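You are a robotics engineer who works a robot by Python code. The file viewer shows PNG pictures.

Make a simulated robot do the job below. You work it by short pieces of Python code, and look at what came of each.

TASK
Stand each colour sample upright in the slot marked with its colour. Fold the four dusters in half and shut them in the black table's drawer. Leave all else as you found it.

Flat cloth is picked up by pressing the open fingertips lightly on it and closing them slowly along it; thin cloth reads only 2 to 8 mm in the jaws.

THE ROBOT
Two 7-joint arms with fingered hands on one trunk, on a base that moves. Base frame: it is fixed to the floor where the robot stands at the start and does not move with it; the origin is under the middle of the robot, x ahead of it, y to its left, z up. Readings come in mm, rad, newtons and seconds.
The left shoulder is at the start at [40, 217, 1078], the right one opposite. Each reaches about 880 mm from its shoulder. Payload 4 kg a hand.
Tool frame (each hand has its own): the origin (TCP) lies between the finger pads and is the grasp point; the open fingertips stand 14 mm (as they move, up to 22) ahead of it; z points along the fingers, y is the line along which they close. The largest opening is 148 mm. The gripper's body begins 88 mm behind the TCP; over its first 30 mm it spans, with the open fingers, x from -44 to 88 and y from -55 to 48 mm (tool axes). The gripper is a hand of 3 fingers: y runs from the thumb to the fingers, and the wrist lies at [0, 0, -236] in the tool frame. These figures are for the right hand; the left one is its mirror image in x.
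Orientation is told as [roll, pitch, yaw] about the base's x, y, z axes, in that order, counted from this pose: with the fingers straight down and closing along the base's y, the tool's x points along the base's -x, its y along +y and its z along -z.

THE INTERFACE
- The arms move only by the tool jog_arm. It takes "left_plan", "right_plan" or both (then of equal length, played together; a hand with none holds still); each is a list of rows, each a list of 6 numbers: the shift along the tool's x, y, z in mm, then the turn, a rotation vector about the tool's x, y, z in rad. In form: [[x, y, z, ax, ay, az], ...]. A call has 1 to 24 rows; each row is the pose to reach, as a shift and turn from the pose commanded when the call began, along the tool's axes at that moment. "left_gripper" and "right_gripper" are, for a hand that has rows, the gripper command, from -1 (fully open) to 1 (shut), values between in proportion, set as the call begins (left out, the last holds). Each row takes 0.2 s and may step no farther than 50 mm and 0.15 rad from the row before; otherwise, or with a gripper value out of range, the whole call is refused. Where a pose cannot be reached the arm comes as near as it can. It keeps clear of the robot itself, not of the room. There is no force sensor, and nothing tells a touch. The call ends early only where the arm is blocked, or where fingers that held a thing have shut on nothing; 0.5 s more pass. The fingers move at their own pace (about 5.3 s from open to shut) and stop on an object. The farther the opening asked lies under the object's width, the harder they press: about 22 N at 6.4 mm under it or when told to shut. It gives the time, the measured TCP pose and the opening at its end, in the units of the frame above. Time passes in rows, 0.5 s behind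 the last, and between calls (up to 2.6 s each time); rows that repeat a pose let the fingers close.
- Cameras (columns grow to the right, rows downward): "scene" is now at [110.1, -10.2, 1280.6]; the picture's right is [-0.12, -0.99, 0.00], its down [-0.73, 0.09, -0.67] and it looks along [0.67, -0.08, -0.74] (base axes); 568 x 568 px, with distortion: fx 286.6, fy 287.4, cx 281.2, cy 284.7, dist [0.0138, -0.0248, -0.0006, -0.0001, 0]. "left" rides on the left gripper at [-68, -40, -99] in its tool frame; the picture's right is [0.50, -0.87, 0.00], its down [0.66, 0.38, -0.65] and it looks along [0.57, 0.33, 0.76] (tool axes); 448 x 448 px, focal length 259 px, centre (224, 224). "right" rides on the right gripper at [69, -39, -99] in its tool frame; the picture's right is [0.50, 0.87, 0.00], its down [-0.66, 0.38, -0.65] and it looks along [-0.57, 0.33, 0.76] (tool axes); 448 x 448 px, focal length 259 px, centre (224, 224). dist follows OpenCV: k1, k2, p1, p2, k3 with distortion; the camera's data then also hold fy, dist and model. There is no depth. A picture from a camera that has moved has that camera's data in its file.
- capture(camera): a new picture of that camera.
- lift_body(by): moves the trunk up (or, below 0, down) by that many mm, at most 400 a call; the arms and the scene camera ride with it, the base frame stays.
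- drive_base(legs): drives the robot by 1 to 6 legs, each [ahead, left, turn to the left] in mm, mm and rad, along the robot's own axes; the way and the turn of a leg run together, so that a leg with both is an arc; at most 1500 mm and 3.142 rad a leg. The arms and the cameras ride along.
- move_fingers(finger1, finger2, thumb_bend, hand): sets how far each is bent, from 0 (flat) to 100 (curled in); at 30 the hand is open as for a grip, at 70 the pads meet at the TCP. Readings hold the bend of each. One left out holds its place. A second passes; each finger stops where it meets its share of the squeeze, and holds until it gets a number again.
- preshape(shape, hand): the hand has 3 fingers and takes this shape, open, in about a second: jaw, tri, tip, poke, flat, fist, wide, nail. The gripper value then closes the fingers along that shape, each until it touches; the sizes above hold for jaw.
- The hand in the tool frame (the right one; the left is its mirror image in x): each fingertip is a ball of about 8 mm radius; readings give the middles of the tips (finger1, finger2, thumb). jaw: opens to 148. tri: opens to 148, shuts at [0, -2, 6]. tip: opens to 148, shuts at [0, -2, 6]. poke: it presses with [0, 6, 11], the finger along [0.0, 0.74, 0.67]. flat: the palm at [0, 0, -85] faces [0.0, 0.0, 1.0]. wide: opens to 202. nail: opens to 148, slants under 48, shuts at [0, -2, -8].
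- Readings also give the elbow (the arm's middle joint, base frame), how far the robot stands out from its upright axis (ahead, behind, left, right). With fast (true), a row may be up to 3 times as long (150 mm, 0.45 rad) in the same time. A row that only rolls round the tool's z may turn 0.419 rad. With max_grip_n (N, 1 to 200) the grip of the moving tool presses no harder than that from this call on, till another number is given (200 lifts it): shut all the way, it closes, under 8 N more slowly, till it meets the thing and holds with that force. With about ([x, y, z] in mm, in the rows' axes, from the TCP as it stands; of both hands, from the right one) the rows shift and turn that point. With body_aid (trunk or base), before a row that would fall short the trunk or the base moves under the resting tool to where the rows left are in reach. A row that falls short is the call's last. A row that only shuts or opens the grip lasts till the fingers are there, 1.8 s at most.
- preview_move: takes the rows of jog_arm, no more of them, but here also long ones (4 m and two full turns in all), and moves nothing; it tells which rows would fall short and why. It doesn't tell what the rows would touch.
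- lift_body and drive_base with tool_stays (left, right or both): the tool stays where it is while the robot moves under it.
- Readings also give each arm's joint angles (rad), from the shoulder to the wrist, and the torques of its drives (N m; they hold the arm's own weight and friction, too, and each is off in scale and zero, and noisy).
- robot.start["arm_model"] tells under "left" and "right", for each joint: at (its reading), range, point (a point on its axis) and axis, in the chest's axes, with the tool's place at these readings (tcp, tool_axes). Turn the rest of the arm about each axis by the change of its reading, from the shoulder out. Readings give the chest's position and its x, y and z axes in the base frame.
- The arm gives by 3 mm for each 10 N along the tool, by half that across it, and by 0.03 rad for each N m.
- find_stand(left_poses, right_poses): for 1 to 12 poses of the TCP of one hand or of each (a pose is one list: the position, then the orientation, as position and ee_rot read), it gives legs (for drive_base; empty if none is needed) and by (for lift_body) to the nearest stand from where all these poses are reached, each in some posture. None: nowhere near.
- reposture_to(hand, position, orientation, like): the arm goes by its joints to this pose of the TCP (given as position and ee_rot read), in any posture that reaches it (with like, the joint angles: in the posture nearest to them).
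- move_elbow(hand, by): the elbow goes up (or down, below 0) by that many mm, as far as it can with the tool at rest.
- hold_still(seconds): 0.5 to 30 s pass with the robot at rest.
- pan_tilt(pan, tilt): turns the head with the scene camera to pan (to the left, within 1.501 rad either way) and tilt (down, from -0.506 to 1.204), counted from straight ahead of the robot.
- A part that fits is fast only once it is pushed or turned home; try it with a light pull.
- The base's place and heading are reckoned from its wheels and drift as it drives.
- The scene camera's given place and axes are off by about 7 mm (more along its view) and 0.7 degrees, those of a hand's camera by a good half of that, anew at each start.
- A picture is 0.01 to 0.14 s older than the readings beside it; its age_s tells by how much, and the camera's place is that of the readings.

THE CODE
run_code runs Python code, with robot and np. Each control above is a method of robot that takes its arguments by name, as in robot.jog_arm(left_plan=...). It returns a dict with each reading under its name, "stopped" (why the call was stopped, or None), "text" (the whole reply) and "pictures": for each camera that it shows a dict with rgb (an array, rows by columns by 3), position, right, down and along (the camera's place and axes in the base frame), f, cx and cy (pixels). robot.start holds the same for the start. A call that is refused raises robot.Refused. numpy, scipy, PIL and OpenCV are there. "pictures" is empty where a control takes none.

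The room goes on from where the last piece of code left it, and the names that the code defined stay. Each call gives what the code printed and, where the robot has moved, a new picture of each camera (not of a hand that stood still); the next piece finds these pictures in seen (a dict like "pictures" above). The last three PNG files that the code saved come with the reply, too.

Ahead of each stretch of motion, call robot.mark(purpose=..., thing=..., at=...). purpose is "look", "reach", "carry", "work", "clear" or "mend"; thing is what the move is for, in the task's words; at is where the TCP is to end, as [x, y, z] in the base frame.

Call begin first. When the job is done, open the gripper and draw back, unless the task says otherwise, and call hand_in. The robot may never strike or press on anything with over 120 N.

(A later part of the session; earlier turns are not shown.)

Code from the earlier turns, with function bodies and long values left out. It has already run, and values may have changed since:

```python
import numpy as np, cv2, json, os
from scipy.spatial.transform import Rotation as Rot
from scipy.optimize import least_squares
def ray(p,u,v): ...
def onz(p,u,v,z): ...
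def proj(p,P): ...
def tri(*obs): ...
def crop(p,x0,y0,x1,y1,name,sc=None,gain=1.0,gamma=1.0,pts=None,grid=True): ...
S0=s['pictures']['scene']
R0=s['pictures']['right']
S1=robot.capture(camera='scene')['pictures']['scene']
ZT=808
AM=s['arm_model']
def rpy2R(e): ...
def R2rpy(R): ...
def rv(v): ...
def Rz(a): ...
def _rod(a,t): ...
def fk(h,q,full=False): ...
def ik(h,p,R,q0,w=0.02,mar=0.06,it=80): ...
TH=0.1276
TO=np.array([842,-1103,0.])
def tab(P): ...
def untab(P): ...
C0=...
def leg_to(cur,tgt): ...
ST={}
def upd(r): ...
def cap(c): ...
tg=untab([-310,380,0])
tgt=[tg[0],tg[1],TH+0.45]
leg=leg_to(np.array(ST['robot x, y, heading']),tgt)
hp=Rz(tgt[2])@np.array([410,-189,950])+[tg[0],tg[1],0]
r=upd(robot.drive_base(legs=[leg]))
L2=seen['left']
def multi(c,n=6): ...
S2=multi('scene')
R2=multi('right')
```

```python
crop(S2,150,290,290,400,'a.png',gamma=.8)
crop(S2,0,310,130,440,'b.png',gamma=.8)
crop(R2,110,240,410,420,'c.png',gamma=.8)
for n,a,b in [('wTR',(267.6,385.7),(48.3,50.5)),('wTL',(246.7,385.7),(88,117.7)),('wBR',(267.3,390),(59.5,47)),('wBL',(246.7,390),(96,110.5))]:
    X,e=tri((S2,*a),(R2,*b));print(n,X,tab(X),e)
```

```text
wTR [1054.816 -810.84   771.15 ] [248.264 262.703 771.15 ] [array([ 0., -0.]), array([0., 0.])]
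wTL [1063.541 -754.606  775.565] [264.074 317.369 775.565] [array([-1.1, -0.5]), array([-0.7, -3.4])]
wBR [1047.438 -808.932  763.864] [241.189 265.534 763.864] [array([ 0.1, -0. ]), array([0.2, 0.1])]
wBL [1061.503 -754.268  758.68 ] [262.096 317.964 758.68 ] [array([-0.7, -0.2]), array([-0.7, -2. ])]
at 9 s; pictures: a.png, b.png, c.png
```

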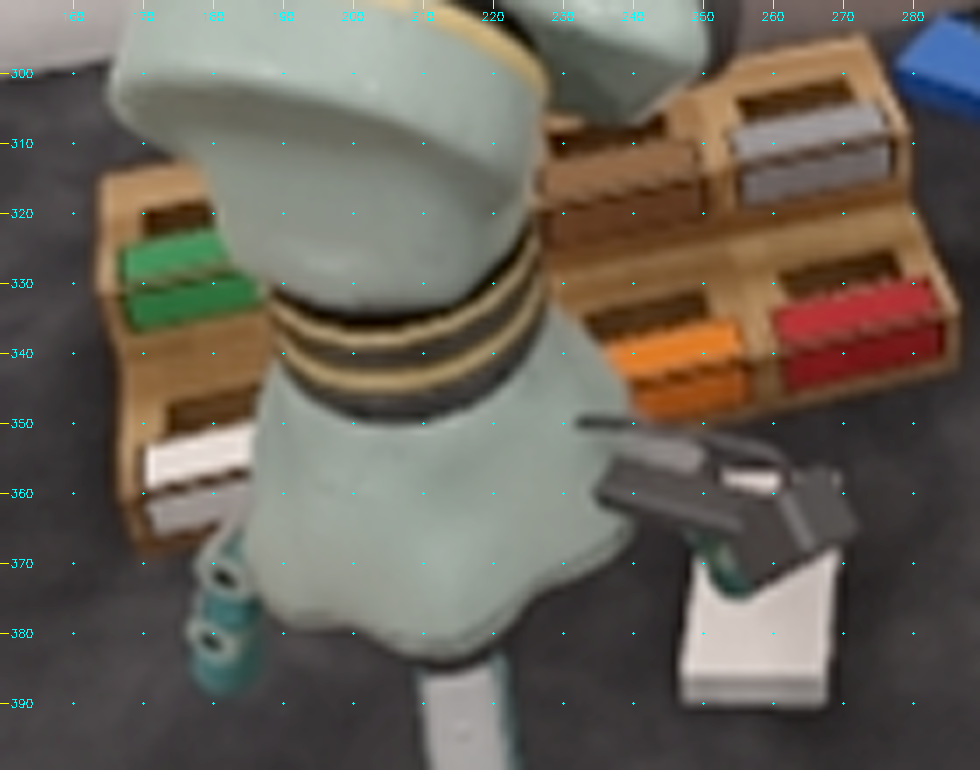

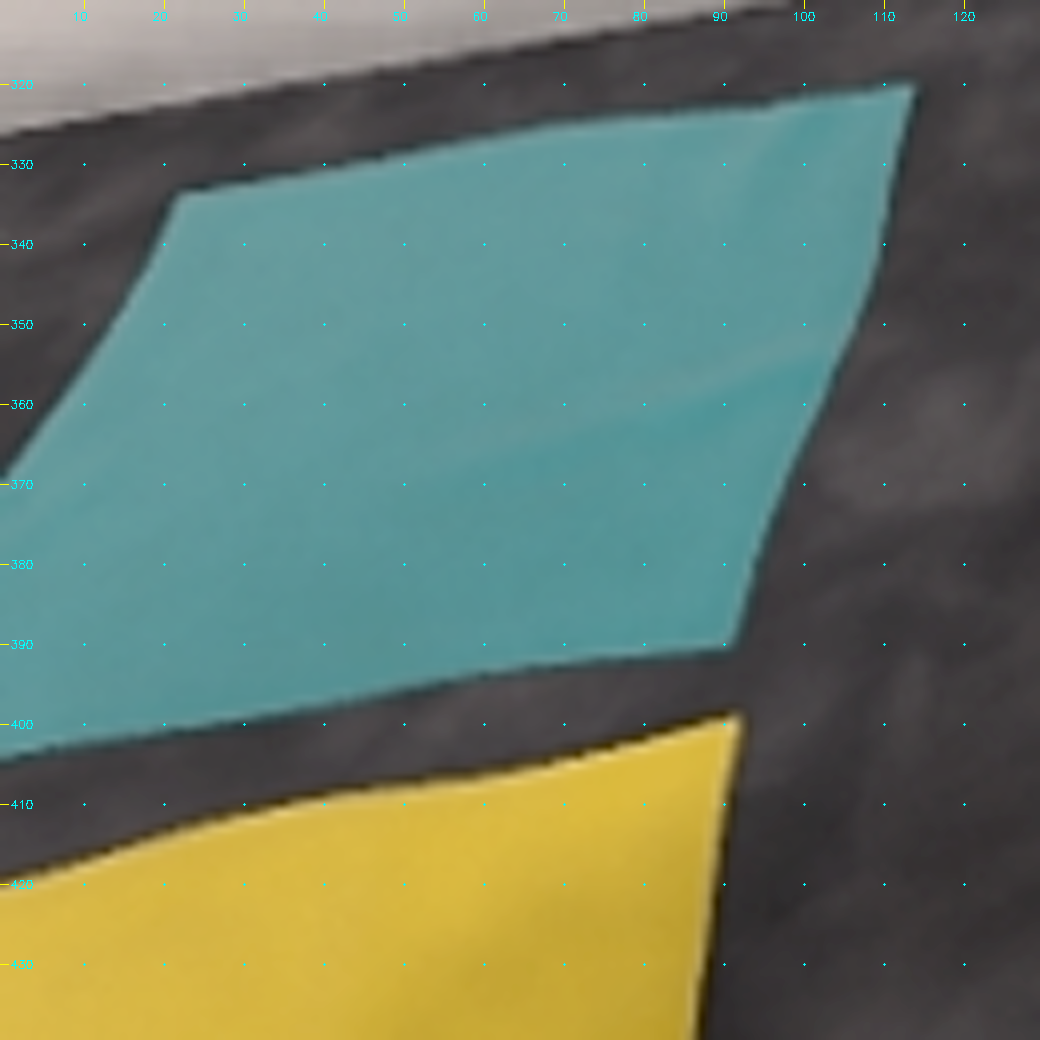

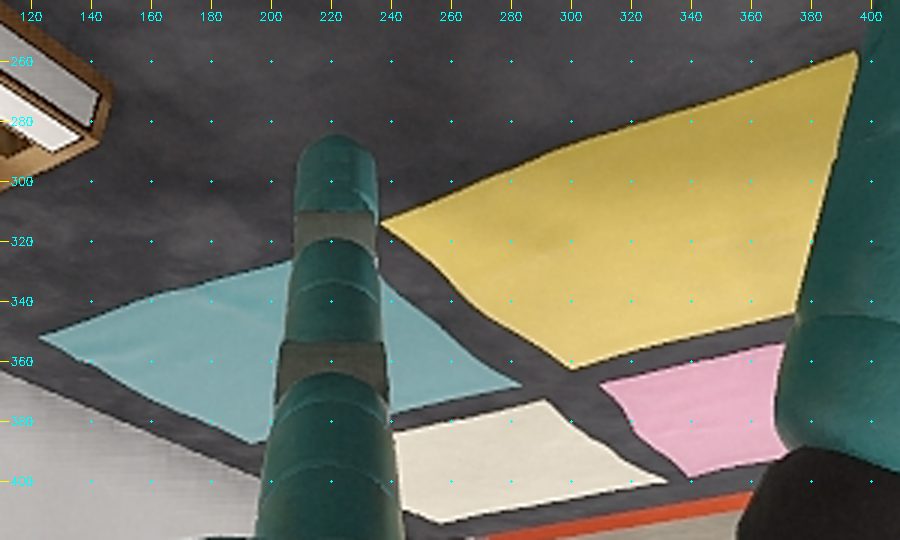

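```python
PIC={}
def addpic(name,p,cam,stand): p['cam']=cam;p['stand']=stand;PIC[name]=p
addpic('S0',S0,'scene',0);addpic('R0',R0,'right',0);addpic('S1',S1,'scene',0);addpic('S2',S2,'scene',1);addpic('R2',R2,'right',1);addpic('L2',L2,'left',1)
PAR={};SIG={};PRI={}
def par(n,v,sig=None):
    if n not in PAR: PAR[n]=np.atleast_1d(np.array(v,float));PRI[n]=PAR[n].copy();SIG[n]=None if sig is None else np.ones_like(PAR[n])*sig
par('scene',[0]*6,[4,4,7,.008,.008,.008]);par('right',[0]*6,[2.5,2.5,4,.005,.005,.005]);par('left',[0]*6,[2.5,2.5,4,.005,.005,.005])
par('st0',[0,0,0],[20,20,.03]);par('zt',808)
REF=1
def cor(p,P=None):
    P=P or PAR;c=P[p['cam']];R=np.array([p['right'],p['down'],p['along']]).T
    U,_,Vt=np.linalg.svd(R);R=U@Vt
    o=np.array(p['position'])+R@c[:3];R=R@rv(c[3:])
    if p['stand']!=REF and 'st%d'%p['stand'] in P:
        k=P['st%d'%p['stand']];M=Rz(k[2]);o=M@(o-[900,-400,0])+[900+k[0],-400+k[1],0];R=M@R
    q=dict(p);q.update(position=o,right=R[:,0],down=R[:,1],along=R[:,2]);return q
# rack: pose (front middle), dims
par('rp',[1110,-690,TH]);par('rd',[308,69,138,38,76,77,54,24,47,116],[30,20,30,20,30,10,10,10,20,30]) # W,D1,D2,h1,h2,pitch,sw,sd(prior only),back edge row0,back edge row1
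par('lab',[62,4,22,0],[10,10,10,3])
def rack(P,a,l,z): return Rz(P['rp'][2])@np.array([a,l,0])+[P['rp'][0],P['rp'][1],P['zt'][0]+z]
def rc(n):
    def f(P):
        W,D1,D2,h1,h2=P['rd'][:5];sg=1 if n[-1]=='L' else -1
        a,z={'fb':(0,0),'ft':(0,h1),'st':(D1,h1),'uf':(D1,h2),'ub':(D2,h2)}[n[:2]];return rack(P,a,sg*W/2,z)
    return f
SL=dict(white=(0,1.5),yellow=(0,.5),orange=(0,-.5),red=(0,-1.5),green=(1,1.5),blue=(1,.5),brown=(1,-.5),grey=(1,-1.5))
def sl(c,side,front=False):
    def f(P):
        d=P['rd'];row,k=SL[c];return rack(P,d[8+row]-(d[7] if front else 0),k*d[5]+(1 if side=='L' else -1)*d[6]/2,d[3+row])
    return f
def lb(c,n):
    def f(P):
        d=P['rd'];row,k=SL[c];w,a0,a1,dz=P['lab'];return rack(P,row*d[1]+(a0 if n[0]=='F' else a1),k*d[5]+(1 if n[1]=='L' else -1)*w/2,d[3+row]+.5)
    return f
def tp(n,init):
    par(n,init[:2]);return lambda P:np.r_[P[n],P['zt'][0]+2]
par('bd',[86,50,18],[10,10,10])
def bk(c,sx,sy,top=1):
    def f(P):
        b=P['b_'+c];d=P['bd'];return Rz(b[2])@np.array([sx*d[0]/2,sy*d[1]/2,0])+[b[0],b[1],P['zt'][0]+top*d[2]]
    return f
OBS=[]
def ob(pic,f,u,v,sg=.6,name=''): OBS.append((pic,f,np.array([u,v],float),sg,name))
def solve(verbose=True):
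    keys=list(PAR);sz=[len(PAR[k]) for k in keys];ix=np.r_[0,np.cumsum(sz)]
    def un(x): return {k:x[ix[i]:ix[i+1]] for i,k in enumerate(keys)}
    def res(x):
        P=un(x);cs={n:cor(PIC[n],P) for n in set(o[0] for o in OBS)}
        r=[(proj(cs[n],f(P))-uv)/sg for n,f,uv,sg,_ in OBS]
        r+=[(P[k]-PRI[k])/SIG[k] for k in keys if SIG[k] is not None]
        r+=[np.atleast_1d(g(P)) for g in EXTRA]
        return np.concatenate(r)
    x0=np.concatenate([PAR[k] for k in keys]);o=least_squares(res,x0,x_scale='jac',loss='soft_l1',f_scale=2,max_nfev=40)
    sd=un(np.sqrt(np.diag(np.linalg.pinv(o.jac.T@o.jac))));PAR.update(un(o.x))
    if verbose:
        for k in keys:
            if not k.startswith('p_'):print(k,PAR[k],'+-',sd[k])
        r=o.fun[:2*len(OBS)].reshape(-1,2);print('rms',np.sqrt((r**2).mean()))
        for i,e in enumerate(r):
            if np.abs(e).max()>2.5:print('  big',OBS[i][0],OBS[i][2],OBS[i][4],e*OBS[i][3])
EXTRA=[]
for f,u,v in [(rc('fbL'),148,268.8),(rc('ftL'),142.8,287.2),(rc('stL'),109,303.3),(rc('ufL'),99,329.8),(rc('ubL'),69,343),(sl('white','L'),112.3,292.2),(sl('white','R'),81.2,273.3),(sl('yellow','L'),59.2,260),(sl('green','L'),69.8,333.2),(lb('white','FL'),136.8,285.2),(lb('white','BL'),127.5,290.2),(lb('white','BR'),86,264),(lb('white','FR'),96.2,258),(lb('yellow','FL'),85,251.3),(lb('yellow','BL'),75,257.5),(lb('yellow','FR'),30.7,215.7),(lb('green','FL'),93.8,328),(lb('green','BL'),84.3,332.2)]: ob('R2',f,u,v)
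for f,u,v in [(rc('fbL'),169.2,368.4),(rc('ftL'),166.5,360.8),(rc('ufL'),163.4,331.4),(rc('ubL'),163.9,314.6),(rc('ubR'),273.2,294.6),(rc('ufR'),279.6,308.5),(rc('stR'),279.4,318.1),(rc('ftR'),286.9,333.4),(rc('fbR'),286.2,342.1),(sl('red','L'),260.4,328.2),(sl('red','R'),277.1,325.2),(sl('grey','L'),254.6,303.2),(sl('grey','R'),270.2,300.6),(sl('orange','R'),249.8,330.9),(sl('white','L'),173.4,347.1),(sl('green','L'),169.8,319.5)]: ob('S2',f,u,v)
cl={'tealBR':[('S2',113.8,319.8),('R2',122.5,352),('S0',328,141)],'tealBL':[('S2',21.8,333.7),('R2',193,387.5),('S0',268,145.8)],'yelBR':[('S2',92.3,398.5),('R2',236.3,313.7),('S0',354.2,171.8)],'yelBL':[('R2',300,362.7),('S0',285,182),('R0',97,427)],'tealFL':[('R2',283.7,367.7),('S0',279.2,176.2)],'pinkBR':[('R2',309,367),('S0',274.5,183.6),('R0',118,429)],'pinkBL':[('R2',339.5,398.8),('S0',196,190.3)],'crFR':[('R2',291.3,372.5),('S0',269,177.8)],'crFL':[('R2',332.3,400),('S0',194.3,188.5)],'yelFL':[('S0',310,226.3),('R0',111,384),('L2',81.5,119)],'yelFR':[('L2',308,96),('S2',66,527),('R2',395,256.5)],'pinkFL':[('S0',194,241.3),('R0',305,412.5)],'pinkFR':[('S0',289.5,230),('R0',156,389.5)]}
for n,os_ in cl.items():
    f=tp('p_'+n,onz(PIC[os_[0][0]],*os_[0][1:],ZT))
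    for o in os_: ob(o[0],f,o[1],o[2],.9,n)
BC=dict(white=None,grey=[(343.8,383),(378.8,379.3),(386.8,397),(349.8,401.3)],yellow=[(317.8,343.3),(344,362.3),(331.7,373.7),(305.3,353.3)],red=[(291.5,318.3),(320.8,317.5),(323.7,329.3),(293.5,330.3)],brown=[(330.5,319.7),(343.8,315.3),(360.8,334.3),(346.5,339)],blue=[(283.7,291),(307.3,298.7),(301,306.7),(277,298.7)])
def addblock(c,pic,pts,sg=.6,top=1):
    P=np.array([onz(cor(PIC[pic]),*a,PAR['zt'][0]+top*PAR['bd'][2]) for a in pts])
    if 'b_'+c not in PAR:
        e=np.roll(P,-1,0)-P;i=np.argmax(np.linalg.norm(e,axis=1));par('b_'+c,[*P.mean(0)[:2],np.arctan2(e[i,1],e[i,0])])
    b=PAR['b_'+c]
    for a,X in zip(pts,P):
        q=Rz(-b[2])@(X-[b[0],b[1],0]);ob(pic,bk(c,np.sign(q[0]),np.sign(q[1]),top),*a,sg,c)
for c in BC:
    if BC[c]: addblock(c,'S2',BC[c])
par('b_white',[1030,-765,-.2])
addblock('white','S2',[(267.6,385.7),(246.7,385.7)]);addblock('white','R2',[(48.3,50.5),(88,117.7)]);addblock('white','R2',[(59.5,47),(96,110.5)],top=0);addblock('white','S2',[(267.3,390),(246.7,390)],top=0)
solve()
```

```text
scene [-10.427   3.334  -9.634   0.007   0.007   0.006] +- [3.716 3.366 2.49  0.003 0.005 0.004]
right [-4.964  2.304  2.733  0.002  0.008 -0.001] +- [2.934 2.41  2.56  0.002 0.004 0.003]
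left [ 2.597  0.137  1.322 -0.     0.003  0.001] +- [2.571 2.218 3.435 0.005 0.005 0.005]
st0 [22.141  1.648 -0.004] +- [6.196 4.154 0.009]
zt [802.842] +- [3.263]
rp [1154.339 -716.253    0.11 ] +- [3.665 2.708 0.006]
rd [325.14   66.113 133.079  33.991  74.088  80.951  49.968  24.     42.378 107.814] +- [ 1.994  1.235  2.02   1.098  1.087  0.562  0.807 10.     1.121  1.806]
lab [66.4    4.063 22.367  0.   ] +- [0.756 0.964 0.996 3.   ]
bd [85.282 49.305 19.839] +- [1.122 0.524 1.319]
b_grey [  963.801 -1025.597     1.49 ] +- [3.731 3.295 0.018]
b_yellow [1075.168 -961.177   -2.57 ] +- [4.143 3.106 0.021]
b_red [1210.967 -951.421   -1.717] +- [4.841 3.332 0.028]
b_brown [ 1177.082 -1059.495    -2.919] +- [4.957 3.531 0.022]
b_blue [1340.015 -933.096   -2.242] +- [5.624 3.531 0.03 ]
b_white [ 994.433 -770.308   -0.167] +- [2.971 2.513 0.012]
rms 7.008500396967296
  big S2 [267.6 385.7] white [-0.331 28.146]
  big S2 [246.7 385.7] white [-1.733 28.666]
  big R2 [48.3 50.5] white [-3.098  0.583]
  big S2 [267.3 390. ] white [ 0.193 28.753]
  big S2 [246.7 390. ] white [-1.114 29.271]
at 9 s; pictures: none, as the robot has not moved
```

```python
OBS[:]=[o for o in OBS if o[4]!='white']
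PAR['b_white']=np.array([1062,-780,-.2])
for pic,u,v,sy,top in [('S2',267.6,385.7,-1,1),('S2',246.7,385.7,1,1),('R2',48.3,50.5,-1,1),('R2',88,117.7,1,1),('R2',59.5,47,-1,0),('R2',96,110.5,1,0),('S2',267.3,390,-1,0),('S2',246.7,390,1,0)]:
    ob(pic,bk('white',-1,sy,top),u,v,.6,'white')
solve()
```

```text
scene [-4.088 -2.676 -6.601  0.006 -0.004 -0.004] +- [2.962 3.109 2.318 0.003 0.004 0.003]
right [ 0.496 -0.065  5.063 -0.    -0.004  0.001] +- [2.062 2.126 2.518 0.002 0.003 0.003]
left [ 1.779 -0.396 -0.209  0.001  0.003 -0.   ] +- [2.37  2.15  3.276 0.005 0.005 0.005]
st0 [ 6.596  2.576 -0.012] +- [5.598 3.901 0.008]
zt [798.306] +- [3.088]
rp [1160.189 -715.547    0.126] +- [2.979 2.443 0.005]
rd [329.381  69.603 139.146  33.302  73.691  82.125  50.237  24.     43.098 112.601] +- [ 1.793  1.078  1.837  0.971  0.995  0.513  0.772 10.     1.027  1.682]
lab [66.941  2.11  21.662  0.   ] +- [0.673 0.887 0.956 3.   ]
bd [91.312 50.247 17.764] +- [0.975 0.481 0.893]
b_grey [  977.502 -1032.983     1.514] +- [2.995 2.783 0.015]
b_yellow [1089.667 -965.57    -2.564] +- [3.305 2.677 0.019]
b_red [1226.846 -953.598   -1.691] +- [3.946 2.898 0.024]
b_brown [ 1194.617 -1063.949    -2.919] +- [4.027 3.119 0.021]
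b_blue [1357.278 -932.939   -2.241] +- [4.62  3.178 0.026]
b_white [1079.284 -786.195   -0.215] +- [2.62  2.347 0.012]
rms 0.37775913502426367
at 9 s; pictures: none, as the robot has not moved
```

```python
c2=cor(S2);zt=PAR['zt'][0]
for a in [(0,558),(100,530),(200,501),(300,470),(400,438)]: pass
crop(S2,0,420,420,568,'a.png',gamma=.6)
def Bflat(psi): return np.array([[np.cos(psi),np.sin(psi),0],[np.sin(psi),-np.cos(psi),0],[0,0,-1.]]).T
def Bup(th): return np.array([[0,0,1],[np.sin(th),-np.cos(th),0],[np.cos(th),np.sin(th),0]]).T
TAU=np.radians(12);RHO=np.radians(4.5)
RREL=rv([0,-TAU,0])@rv([RHO,0,0])
TREL=np.array([18,25,-11.]) # tcp in block frame (approx)
def slotc(c):
    d=PAR['rd'];row,k=SL[c];return rack(PAR,d[8+row]-10.3,k*d[5],d[3+row])
def chest(x,y,th,z): return np.array([x,y,z])+Rz(th)@[4.9,0,0],Rz(th)
q0=np.array(ST['right_joint angles'])
def follow(h,q,poses,ch,n=8):
    c,C=ch;out=[];p0,R0_=fk(h,q)
    for p,R in poses:
        p1=C.T@(p-c);R1=C.T@R;w=Rot.from_matrix(R0_.T@R1).as_rotvec()
        for t in np.linspace(0,1,n+1)[1:]: q,ep,er=ik(h,p0+(p1-p0)*t,R0_@rv(w*t),q)
        p0,R0_=p1,R1;P=fk(h,q,True)[2];out.append((q.copy(),ep,er,C@P[3]+c,np.linalg.norm(P[5]-P[1])))
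    return out
for c in ['grey','brown','blue','red','yellow','white']:
    b=PAR['b_'+c];print(c,tab([b[0],b[1],0]).round(),np.degrees(b[2]-TH).round(),tab(slotc(c)).round())
for (a,l,phi,z) in [(-305,380,25,1198),(-250,380,35,1150),(-250,400,45,1150),(-250,300,35,1150)]:
    p=untab([a,l,0]);ch=chest(p[0],p[1],TH+np.radians(phi),z);sh=ch[0]+ch[1]@[35,-217,0];print('stand',a,l,phi,z,tab(sh).round())
    for c in ['grey','brown','blue','red','yellow','white']:
        b=PAR['b_'+c];o=[]
        for psi in (b[2],b[2]+np.pi):
            B=Bflat(psi);P=np.array([b[0],b[1],zt+9])+B@TREL;R=B@RREL;o.append((int(np.degrees(psi-TH)),int(np.linalg.norm(P-236*R[:,2]-sh))))
        B=Bup(TH);P=slotc(c)+[0,0,17]+B@TREL;R=B@RREL
        print('  ',c,o,'slot',int(np.linalg.norm(P-236*R[:,2]-sh)))
```

```text
grey [143.  52.   0.] 79.0 [467. 220. 872.]
brown [355.  -6.   0.] -175.0 [467. 303. 872.]
blue [533. 103.   0.] -136.0 [467. 385. 872.]
red [401.  99.   0.] -104.0 [397. 221. 832.]
yellow [263. 105.   0.] -154.0 [398. 385. 832.]
white [276. 284.   0.] -20.0 [398. 467. 832.]
stand -305 380 25 1198 [-177.  200. 1198.]
   grey [(79, 414), (259, 367)] slot 470
   brown [(-174, 513), (5, 666)] slot 473
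   blue [(-135, 658), (44, 806)] slot 491
   red [(-104, 562), (75, 655)] slot 437
   yellow [(-154, 400), (25, 550)] slot 459
   white [(-19, 523), (160, 455)] slot 491
stand -250 380 35 1150 [ -93.  225. 1150.]
   grey [(79, 329), (259, 310)] slot 376
   brown [(-174, 435), (5, 592)] slot 374
   blue [(-135, 573), (44, 719)] slot 391
   red [(-104, 481), (75, 565)] slot 345
   yellow [(-154, 314), (25, 465)] slot 361
   white [(-19, 429), (160, 357)] slot 395
stand -250 400 45 1150 [ -68.  275. 1150.]
   grey [(79, 329), (259, 336)] slot 365
   brown [(-174, 440), (5, 595)] slot 352
   blue [(-135, 564), (44, 704)] slot 358
   red [(-104, 481), (75, 550)] slot 339
   yellow [(-154, 315), (25, 459)] slot 331
   white [(-19, 408), (160, 320)] slot 357
stand -250 300 35 1150 [ -93.  145. 1150.]
   grey [(79, 310), (259, 256)] slot 374
   brown [(-174, 406), (5, 560)] slot 390
   blue [(-135, 559), (44, 711)] slot 421
   red [(-104, 457), (75, 561)] slot 343
   yellow [(-154, 296), (25, 449)] slot 394
   white [(-19, 435), (160, 392)] slot 441
at 9 s; pictures: a.png
```

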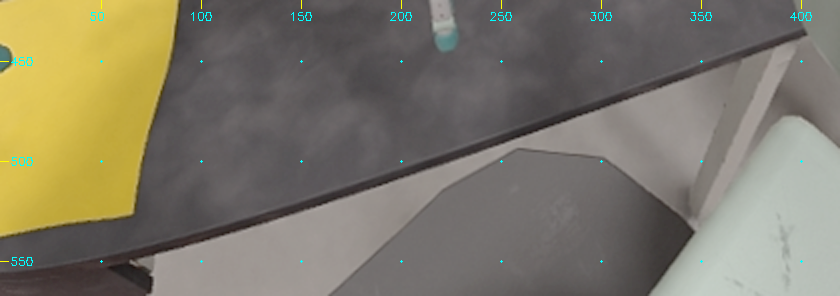

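```python
im=S2['rgb'].astype(float).mean(2)
for u in (100,150,200,250,300,350,390):
    v0=int(549-(u-57)*116/343);col=im[v0-8:v0+10,u];print(u,v0-8,col.round())
for a in [(100,534.5),(200,501),(300,467),(390,436.5)]: print(tab(onz(c2,*a,zt)))
print(tab([*ST['robot x, y, heading'][:2],0]))
for a in [(259,494),(301,498),(221,514),(346,535)]:
    print([tab(onz(c2,*a,z)).round() for z in (880,)])
cL=cor(L2)
print([tab(onz(cL,*a,zt)).round() for a in [(150,131),(250,124),(370,116)]])
crop(L2,240,90,400,350,'a.png',gamma=.6)
for a in [(288,135),(295,160),(310,200),(330,245),(352,300)]:
    print([tab(onz(cL,*a,z)).round() for z in (200,400,600,800)])
```

```text
100 526 [ 37.  36.  35.  36.  36.  36.  34.  33.  39.  38.  21.  17.  23.  18.  20.  94. 115. 110.]
150 509 [47. 46. 46. 46. 46. 46. 46. 45. 46. 46. 50. 42. 25. 19. 19. 16. 43. 95.]
200 492 [45. 44. 43. 45. 45. 45. 47. 47. 47. 47. 48. 50. 37. 25. 22. 19. 17. 73.]
250 475 [48. 47. 47. 47. 45. 43. 43. 42. 41. 40. 43. 50. 31. 20. 21. 18. 23. 91.]
300 458 [40. 40. 39. 39. 40. 41. 42. 43. 43. 44. 46. 40. 25. 20. 19. 17. 59. 94.]
350 441 [48. 48. 48. 48. 48. 49. 50. 51. 52. 52. 54. 38. 33. 35. 34. 50. 81. 88.]
390 428 [ 45.  46.  45.  47.  48.  50.  51.  52.  53.  51.  35.  25.  22.  22.  64. 100. 106. 105.]
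[ 34.445 624.756 798.306]
[ 37.374 454.812 798.306]
[ 36.774 259.174 798.306]
[ 34.877  51.244 798.306]
[-304.069  383.512    0.   ]
[array([-11., 352., 880.])]
[array([-37., 289., 880.])]
[array([-20., 415., 880.])]
[array([-102.,  242.,  880.])]
[array([ 36., 870., 798.]), array([ 34., 749., 798.]), array([ 32., 609., 798.])]
[array([-233.,  569.,  200.]), array([-149.,  614.,  400.]), array([-66., 659., 600.]), array([ 18., 703., 800.])]
[array([-333.,  535.,  200.]), array([-228.,  587.,  400.]), array([-122.,  639.,  600.]), array([-16., 692., 800.])]
[array([-528.,  452.,  200.]), array([-380.,  523.,  400.]), array([-231.,  593.,  600.]), array([-83., 664., 800.])]
[array([-815.,  316.,  200.]), array([-604.,  416.,  400.]), array([-392.,  517.,  600.]), array([-180.,  617.,  800.])]
[array([-1322.,    90.,   200.]), array([-999.,  240.,  400.]), array([-676.,  390.,  600.]), array([-353.,  540.,  800.])]
at 9 s; pictures: a.png
```

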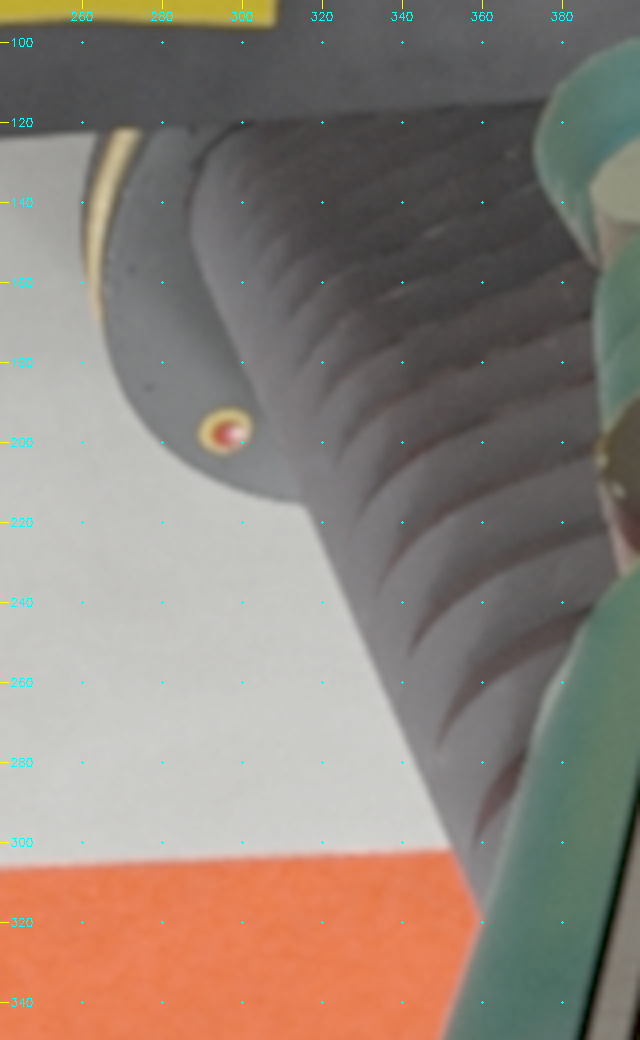

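```python
tg=untab([-252,380,0]);tgt=[tg[0],tg[1],TH+np.radians(35)]
leg=leg_to(np.array(ST['robot x, y, heading']),tgt);print(leg)
robot.mark(purpose='reach',thing='grey colour sample',at=[978,-1033,810])
r=upd(robot.drive_base(legs=[leg]));print(ST['robot x, y, heading'],tgt)
r=upd(robot.move_fingers(finger1=66,finger2=66,thumb_bend=37,hand='right'));print(r['text'])
```

```text
[43.40602288806212, -29.09274953731313, 0.1754652381980153]
[542.0, -753.6, 0.743] [np.float64(543.6921910202875), np.float64(-758.1573531279471), np.float64(0.7384652381980152)]
time: 12.7
left_position: [782.6, -268.5, 1010.3]
left_ee_rot: [-0.002, 0.0, 0.742]
left_grip_width: 147.8
left_shape: jaw
left_bend: [30.0, 30.0, 30.0]
left_fingertips: [[-70.9, 40.7, 5.7], [71.3, 40.8, 6.9], [0.9, -82.3, 6.5]]
left_joint angles: [1.621, 0.684, -1.485, 1.747, -2.211, 2.065, -1.199]
left_joint torques: [21.85, -0.36, 9.13, -0.19, -0.07, -0.03, -0.06]
left_elbow: [507.0, -212.0, 1217.0]
right_position: [970.9, -618.5, 949.4]
right_ee_rot: [0.0, 0.002, 0.742]
right_grip_width: 64.8
right_shape: fingers
right_bend: [66.0, 66.0, 39.0]
right_fingertips: [[13.3, 8.0, 5.9], [-12.9, 7.5, 6.3], [-0.3, -71.9, 5.5]]
right_joint angles: [1.382, 0.778, -1.365, 2.155, -2.367, 2.108, 2.206]
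right_joint torques: [16.79, 1.24, 6.18, 1.26, 0.12, -0.01, 0.19]
right_elbow: [1080.0, -875.0, 1153.0]
trunk travel left (down, up): [-369.0, 136.0]
robot x, y, heading: [542.0, -753.6, 0.743]
stands out: [600.0, 280.0, 490.0, 520.0]
chest position: [545.3, -751.5, 1198.0]
chest axes: [[0.7378, 0.675, -0.0046], [-0.6751, 0.7378, 0.0001], [0.0034, 0.003, 1.0]]
head pan, tilt: [-0.75, 0.621]
at 13 s; pictures: scene, right, left
```

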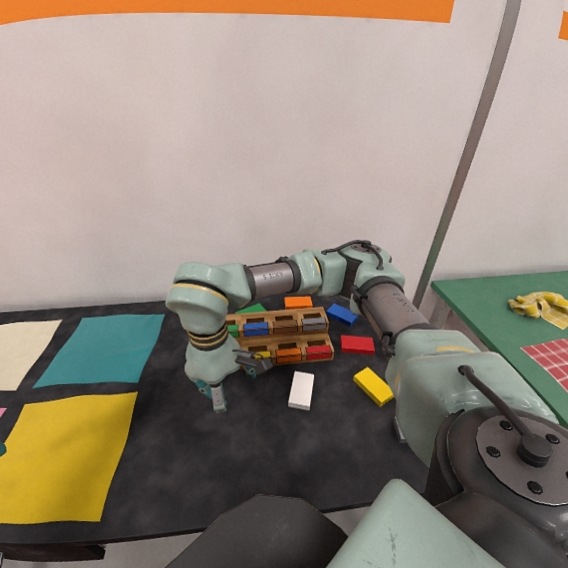

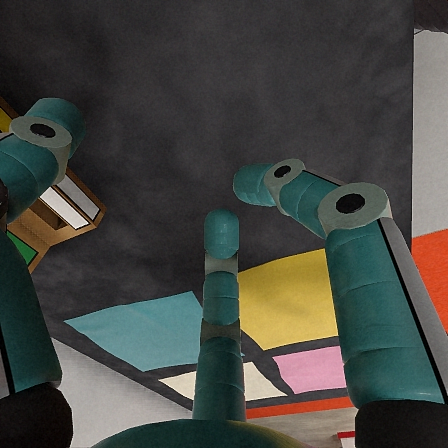

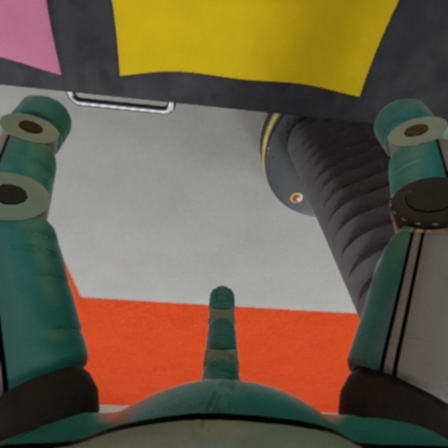

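```python
S3=multi('scene');R3=multi('right')
crop(S3,220,280,400,420,'a.png',gamma=.8)
crop(R3,0,160,130,290,'b.png',gamma=.7)
crop(R3,50,230,350,420,'c.png',gamma=.8)
r=robot.capture(camera='right');print({k:r[k] for k in r if 'right_' in k})
```

```text
{}
at 13 s; pictures: a.png, b.png, c.png
```

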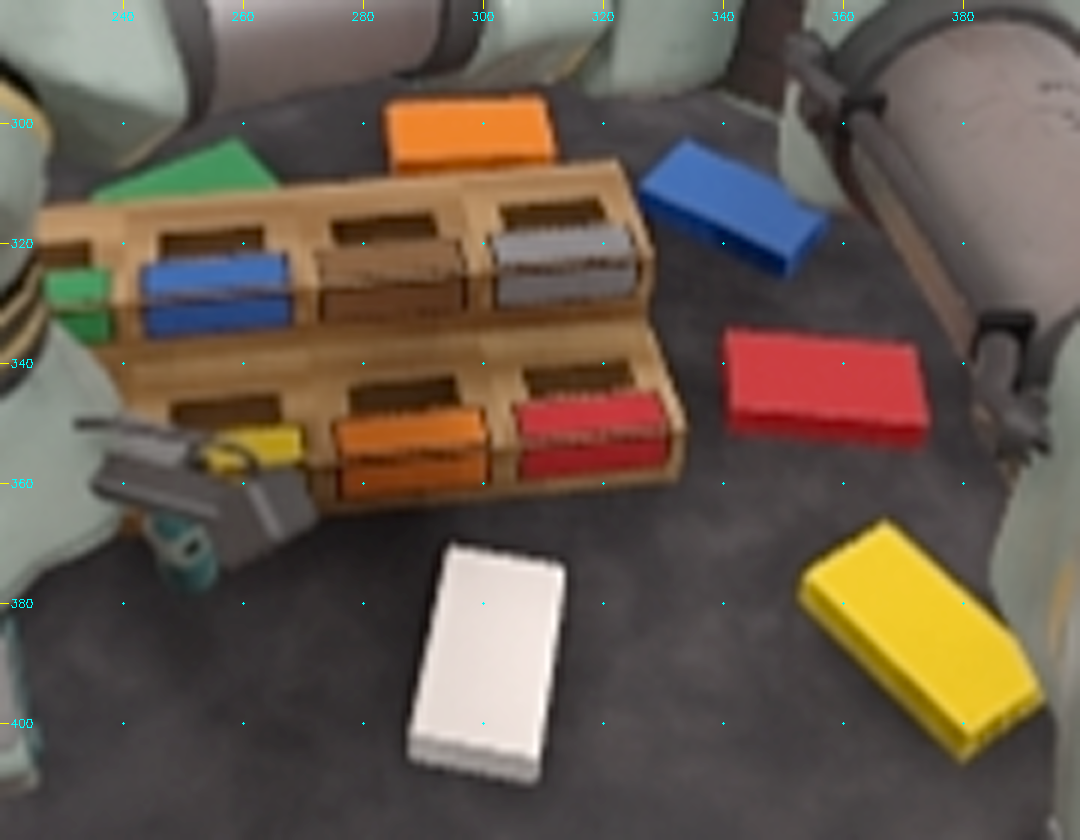

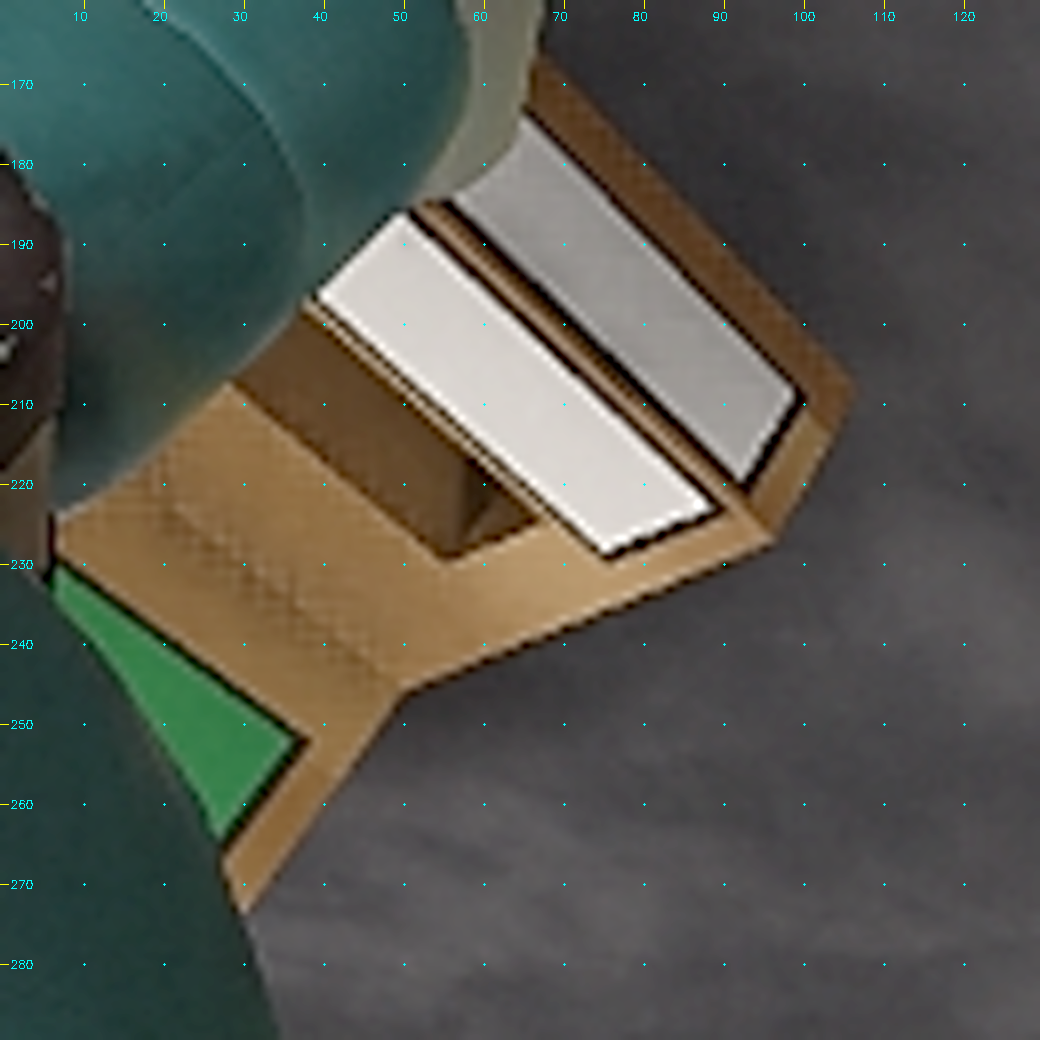

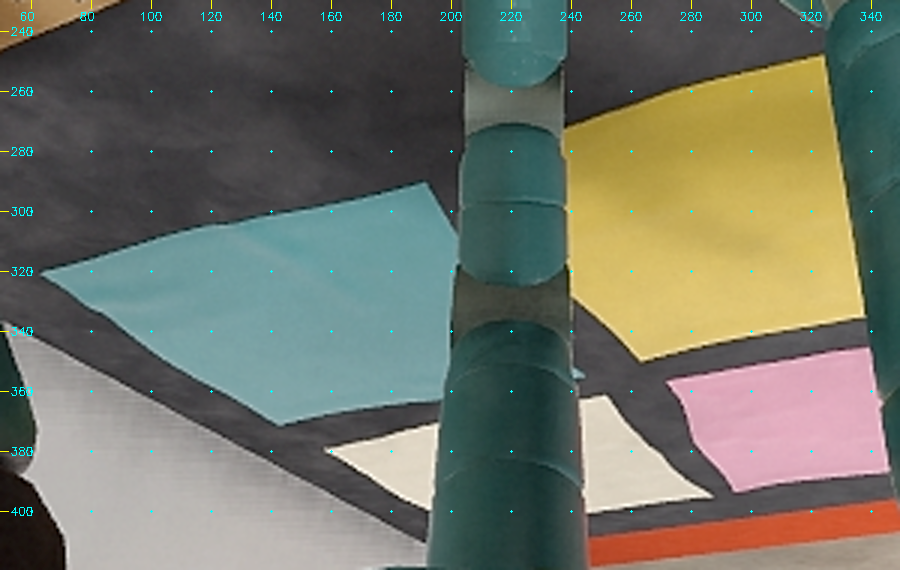

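```python
addpic('S3',S3,'scene',2);addpic('R3',R3,'right',2);addpic('L3',seen['left'],'left',2)
REF=2;par('st1',[0,0,0],[6,6,.01])
def d2p(x0,y0,sc): return lambda X,Y:(x0+X/sc-.5,y0+Y/sc-.5)
g=d2p(220,280,6)
for f,X,Y in [(rc('ubR'),617,158),(rc('ufR'),655,262),(rc('stR'),648,318),(rc('ftR'),688,424),(rc('fbR'),681,479),(sl('grey','L'),497,204),(sl('grey','R'),601,197),(sl('brown','L'),331,219),(sl('brown','R'),435,211),(sl('blue','L'),160,234),(sl('blue','R'),265,225),(sl('red','L'),523,370),(sl('red','R'),631,362),(sl('orange','L'),347,385),(sl('orange','R'),457,376),(sl('yellow','L'),171,402),(sl('yellow','R'),282,393)]: ob('S3',f,*g(X,Y))
addblock('white','S3',[g(449,544),g(567,564),g(541,759),g(408,735)]);addblock('white','S3',[g(541,783),g(409,760)],top=0)
addblock('red','S3',[g(725,327),g(916,342),g(932,425),g(727,408)])
addblock('blue','S3',[g(686,139),g(831,216),g(787,260),g(637,188)])
addblock('yellow','S3',[g(886,518),g(801,574),g(968,741)])
addblock('orange','S3',[g(385,101),g(545,96),g(557,157),g(388,163)])
g2=d2p(0,160,8)
for f,X,Y in [(rc('fbL'),858,387),(rc('ftL'),777,545),(rc('stL'),408,694),(rc('ufL'),245,915),(sl('white','L'),445,563),(sl('white','L',True),542,520),(lb('white','FL'),717,509),(lb('white','BL'),607,556)]: ob('R3',f,*g2(X,Y))
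g3=d2p(50,230,3)
for n,X,Y in [('tealBR',39,273),('tealBL',281,427),('yelBL',641,362),('pinkBR',665,379),('pinkBL',736,494),('crFR',609,395),('crFL',716,497)]: ob('R3',tp('p_'+n,[0,0]),*g3(X,Y),.9,n)
ob('L3',tp('p_yelFL',[0,0]),120,75.5,.9);ob('L3',tp('p_yelFR',[0,0]),361,96,.9);ob('L3',tp('p_pinkFR',[0,0]),62,74,.9)
ob('S3',tp('p_yelFR',[0,0]),100,521.5,.9);ob('S3',tp('p_yelBR',[0,0]),137.5,391.5,.9);ob('S3',tp('p_tealBR',[0,0]),163,313.5,.9)
solve()
c3=cor(S3);zt=PAR['zt'][0]
G=[onz(c3,*g(*a),zt+18) for a in [(237,139),(92,196),(280,187)]];print([tab(x) for x in G])
for c in ['grey','brown','blue','red','yellow','white','orange']:
    b=PAR['b_'+c];print(c,tab([b[0],b[1],0]).round(),np.degrees(b[2]-TH).round(),tab(slotc(c)).round())
print([tab(onz(c3,*a,zt)).round() for a in [(30,306),(150,300),(320,294),(341,295)]], tab(rack(PAR,139,0,0)))
```

```text
scene [-4.225 -3.707 -6.218  0.005 -0.004 -0.005] +- [2.714 2.969 2.221 0.003 0.004 0.003]
right [ 0.798 -0.024  4.888 -0.    -0.005 -0.   ] +- [2.055 2.043 2.388 0.002 0.003 0.003]
left [ 1.871 -0.548  0.562  0.001  0.001 -0.   ] +- [2.349 2.104 2.978 0.005 0.005 0.005]
st0 [ 5.991  0.81  -0.012] +- [5.047 3.587 0.007]
zt [798.126] +- [2.905]
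rp [1160.134 -717.219    0.125] +- [2.769 2.275 0.004]
rd [329.776  69.902 139.829  33.931  74.242  82.16   50.585  17.674  43.355 113.219] +- [1.632 0.823 1.57  0.756 0.816 0.448 0.586 0.962 0.759 1.261]
lab [67.     1.988 21.687 -0.   ] +- [0.6   0.674 0.735 3.   ]
bd [91.789 50.597 17.614] +- [0.753 0.447 0.849]
b_grey [  978.298 -1034.701     1.514] +- [3.051 2.791 0.015]
b_yellow [1090.24  -967.101   -2.569] +- [3.125 2.577 0.014]
b_red [1228.002 -955.423   -1.69 ] +- [3.632 2.744 0.016]
b_brown [ 1195.583 -1065.75     -2.92 ] +- [3.964 3.066 0.021]
b_blue [1356.622 -934.454   -2.26 ] +- [4.208 2.982 0.019]
b_white [1079.705 -787.608   -0.211] +- [2.561 2.197 0.009]
st1 [ 0.406 -1.271 -0.001] +- [0.557 0.58  0.001]
b_orange [1414.95  -794.273    1.615] +- [4.431 3.094 0.029]
rms 0.4869767443647011
[array([614.281, 364.429, 816.126]), array([575.436, 445.142, 816.126]), array([570.256, 344.016, 816.126])]
grey [144.  50.   0.] 79.0 [467. 219. 872.]
brown [355.  -8.   0.] -175.0 [467. 301. 872.]
blue [532. 102.   0.] -137.0 [468. 383. 872.]
red [402.  97.   0.] -104.0 [397. 219. 832.]
yellow [264. 103.   0.] -155.0 [398. 383. 832.]
white [276. 283.   0.] -19.0 [398. 465. 832.]
orange [608. 233.   0.] 85.0 [398. 301. 832.]
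[array([ 714., 1141.,  798.]), array([698., 741., 798.]), array([659., 141., 798.]), array([644.,  68., 798.])] [503.639 341.853 798.126]
at 13 s; pictures: none, as the robot has not moved
```

```python
gc=untab([572,394,0]);par('b_green',[gc[0],gc[1],TH+np.radians(116)],[10,10,.1])
print([onz(cor(S0),*a,960)[:2].round() for a in [(95,560),(100,520),(122,472),(160,430),(197,414),(338,399),(374,405),(413,440),(439,480),(455,525)]])
RHO=0;RREL=rv([0,-TAU,0])
def pickpose(c,psi_t,tau=TAU,rho=0):
    b=PAR['b_'+c];psi=b[2] if np.cos(b[2]-TH-np.radians(psi_t))>0 else b[2]+np.pi
    B=Bflat(psi);return np.array([b[0],b[1],zt+9])+B@TREL,B@rv([0,-tau,0])@rv([rho,0,0])
def placepose(c,up=0):
    B=Bup(TH);return slotc(c)+[0,0,18+up]+B@TREL,B@RREL
def swivels(h,p,R,ch,q0):
    # sample solutions across the null space
    c,C=ch;p=C.T@(p-c);R=C.T@R;out=[]
    for q3 in np.arange(-2.4,-.2,.3):
        q=np.array(q0);q[2]=q3
        m=AM[h];lo,hi=m['lo'].copy(),m['hi'].copy();m['lo'][2]=q3-.061;m['hi'][2]=q3+.061;m['lo'][6]=-9;m['hi'][6]=9
        q,ep,er=ik(h,p,R,q,it=40);m['lo'][:]=lo;m['hi'][:]=hi
        if ep<2 and er<.01:
            P=fk(h,q,True)[2];out.append((q,(C@P[3]+c)))
    return out
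q0=np.array(ST['right_joint angles'])
import time;t=time.time()
for (a,l,phi,z) in [(-252,377,35,1198),(-230,380,60,1150),(-230,300,60,1150),(-230,450,60,1150)]:
    p=untab([a,l,0]);ch=chest(p[0],p[1],TH+np.radians(phi),z);sh=ch[0]+ch[1]@[35,-217,0];print('stand',a,l,phi,z,tab(sh).round())
    for c in ['green','grey','white','red']:
        o=follow('right',q0,[placepose(c)],ch,12)[0];print('  place',c,o[0].round(2),round(o[1]),round(o[2],2),tab(o[3]).round(),round(o[4]))
    for c,ps in [('green',296),('orange',265),('grey',259),('grey',79),('yellow',25),('white',341)]:
        o=follow('right',q0,[pickpose(c,ps)],ch,12)[0];print('  pick',c,o[0].round(2),round(o[1]),round(o[2],2),tab(o[3]).round(),round(o[4]))
print(time.time()-t)
```

```text
[array([128., 161.]), array([156., 163.]), array([193., 151.]), array([228., 120.]), array([240.,  82.]), array([237., -75.]), array([ 225., -114.]), array([ 185., -142.]), array([ 148., -152.]), array([ 114., -150.])]
stand -252 377 35 1198 [ -95.  222. 1198.]
  place green [ 1.75  0.33 -2.51  1.52 -2.8   1.6   0.29] 55 0.35 [ 250.  339. 1240.] 510
  place grey [ 2.91  2.51 -2.51  1.94 -2.8   0.89 -1.6 ] 73 0.25 [  4.  10. 918.] 419
  place white [ 1.71  0.21 -2.51  1.66 -2.8   1.82  0.39] 62 0.4 [ 234.  381. 1226.] 482
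  place red [ 2.58  2.51 -2.51  2.07 -2.8   0.68 -1.34] 79 0.31 [-67. -40. 945.] 388
  pick green [ 1.35  0.48 -2.08  0.09 -1.14  1.58 -0.81] 49 0.12 [ 255.  290. 1113.] 645
  pick orange [ 1.39  0.85 -2.03  0.46 -1.14  1.3  -0.25] 43 0.1 [ 261.  159. 1140.] 640
  pick grey [ 0.25  2.   -1.6   2.24 -2.49  0.15  1.65] 0 0.0 [  77.  -78. 1318.] 343
  pick grey [-0.82  0.87  0.86  2.09 -2.8   2.3   2.94] 45 0.24 [ -44. -101. 1035.] 382
  pick yellow [ 1.26  1.53 -1.76  1.72 -2.03  1.53 -1.66] 0 0.0 [ 148.  -51. 1180.] 469
  pick white [ 1.25  1.29 -1.67  1.8  -1.95  1.45 -0.56] 0 0.0 [ 202.   13. 1155.] 452
stand -230 380 60 1150 [ -22.  306. 1150.]
  place green [ 1.98  0.91 -2.51  1.85 -2.8   1.9   0.09] 92 0.53 [ 332.  365. 1224.] 441
  place grey [ 1.93  0.86 -2.51  2.45 -2.8   2.42  0.48] 271 0.69 [ 329.  386. 1218.] 286
  place white [ 1.84  0.59 -2.51  2.14 -2.8   2.3   0.46] 105 0.49 [ 295.  479. 1212.] 371
  place red [ 1.5   0.52 -2.51  2.45 -2.8   2.73  0.96] 233 0.65 [ 283.  503. 1104.] 286
  pick green [ 1.18  1.37 -1.47  0.86 -1.69  1.56 -0.45] 0 0.0 [ 330.  214. 1115.] 610
  pick orange [ 1.1   1.54 -1.63  0.72 -1.35  1.4  -0.24] 0 0.0 [ 311.  155. 1131.] 624
  pick grey [ 0.78  2.46 -2.51  2.19 -2.79 -0.18  1.87] 0 0.0 [  83.    3. 1327.] 358
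  pick grey [-1.09  0.21  1.38  2.29 -2.8   2.24  2.94] 20 0.22 [-84. -13. 983.] 331
  pick yellow [ 0.71  2.16 -1.78  1.94 -1.51  0.89 -1.65] 0 0.0 [ 195.   42. 1281.] 421
  pick white [ 0.99  2.   -1.65  2.12 -1.74  1.12 -0.49] 0 0.0 [ 222.   42. 1217.] 374
stand -230 300 60 1150 [ -22.  226. 1150.]
  place green [ 1.9   0.72 -2.51  1.76 -2.8   1.93  0.18] 70 0.42 [ 313.  355. 1223.] 462
  place grey [-0.66  1.98 -0.23  2.45 -2.8   1.24  0.33] 203 1.02 [ 324.  151. 1243.] 286
  place white [ 1.81  0.51 -2.51  1.94 -2.8   2.19  0.41] 73 0.42 [ 281.  424. 1205.] 419
  place red [ 1.69  0.54 -2.51  2.45 -2.8   2.64  0.78] 195 0.57 [ 288.  420. 1167.] 286
  pick green [ 1.25  1.21 -1.46  0.79 -1.78  1.59 -0.36] 0 0.0 [ 339.  191. 1105.] 618
  pick orange [ 1.11  1.48 -1.48  0.86 -1.55  1.39  0.  ] 0 0.0 [ 319.   95. 1126.] 611
  pick grey [ 0.88  2.51 -2.38  2.44 -2.39  0.23  1.33] 0 0.0 [  64.  -91. 1313.] 289
  pick grey [-1.09  0.27  1.4   2.45 -2.8   2.43  2.94] 29 0.25 [-64. -99. 987.] 286
  pick yellow [ 0.95  2.08 -1.71  2.06 -1.82  1.2  -1.4 ] 0 0.0 [ 202.  -50. 1236.] 390
  pick white [ 1.09  1.82 -1.59  2.15 -1.86  1.27 -0.28] 0 0.0 [ 263.   -1. 1179.] 368
stand -230 450 60 1150 [ -22.  376. 1150.]
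  place green [ 2.1   1.21 -2.51  1.86 -2.8   1.73 -0.14] 113 0.61 [ 337.  327. 1203.] 438
  place grey [ 1.71  0.79 -2.51  2.45 -2.8   2.5   0.72] 313 0.75 [ 326.  488. 1165.] 286
  place white [ 1.84  0.52 -2.51  2.45 -2.8   2.54  0.68] 160 0.47 [ 281.  571. 1215.] 286
  place red [ 1.27  0.5  -2.51  2.45 -2.8   2.8   1.17] 267 0.71 [ 269.  564. 1032.] 286
  pick green [ 1.13  1.47 -1.51  0.84 -1.59  1.54 -0.58] 0 0.0 [ 320.  250. 1125.] 612
  pick orange [ 1.07  1.49 -1.88  0.39 -1.04  1.52 -0.6 ] 0 0.0 [ 314.  236. 1115.] 643
  pick grey [ 0.72  2.43 -2.51  2.   -2.8  -0.39  2.01] 26 0.04 [  98.   82. 1333.] 406
  pick grey [-1.09  0.12  1.51  2.12 -2.8   2.17  2.66] 17 0.2 [-117.   65.  982.] 374
  pick yellow [ 0.74  2.19 -1.93  1.78 -1.32  0.84 -1.96] 0 0.0 [ 182.  102. 1282.] 458
  pick white [ 0.7   2.11 -1.65  2.05 -1.44  0.84 -0.75] 0 0.0 [ 210.  120. 1272.] 393
3.135176658630371
at 13 s; pictures: none, as the robot has not moved
```

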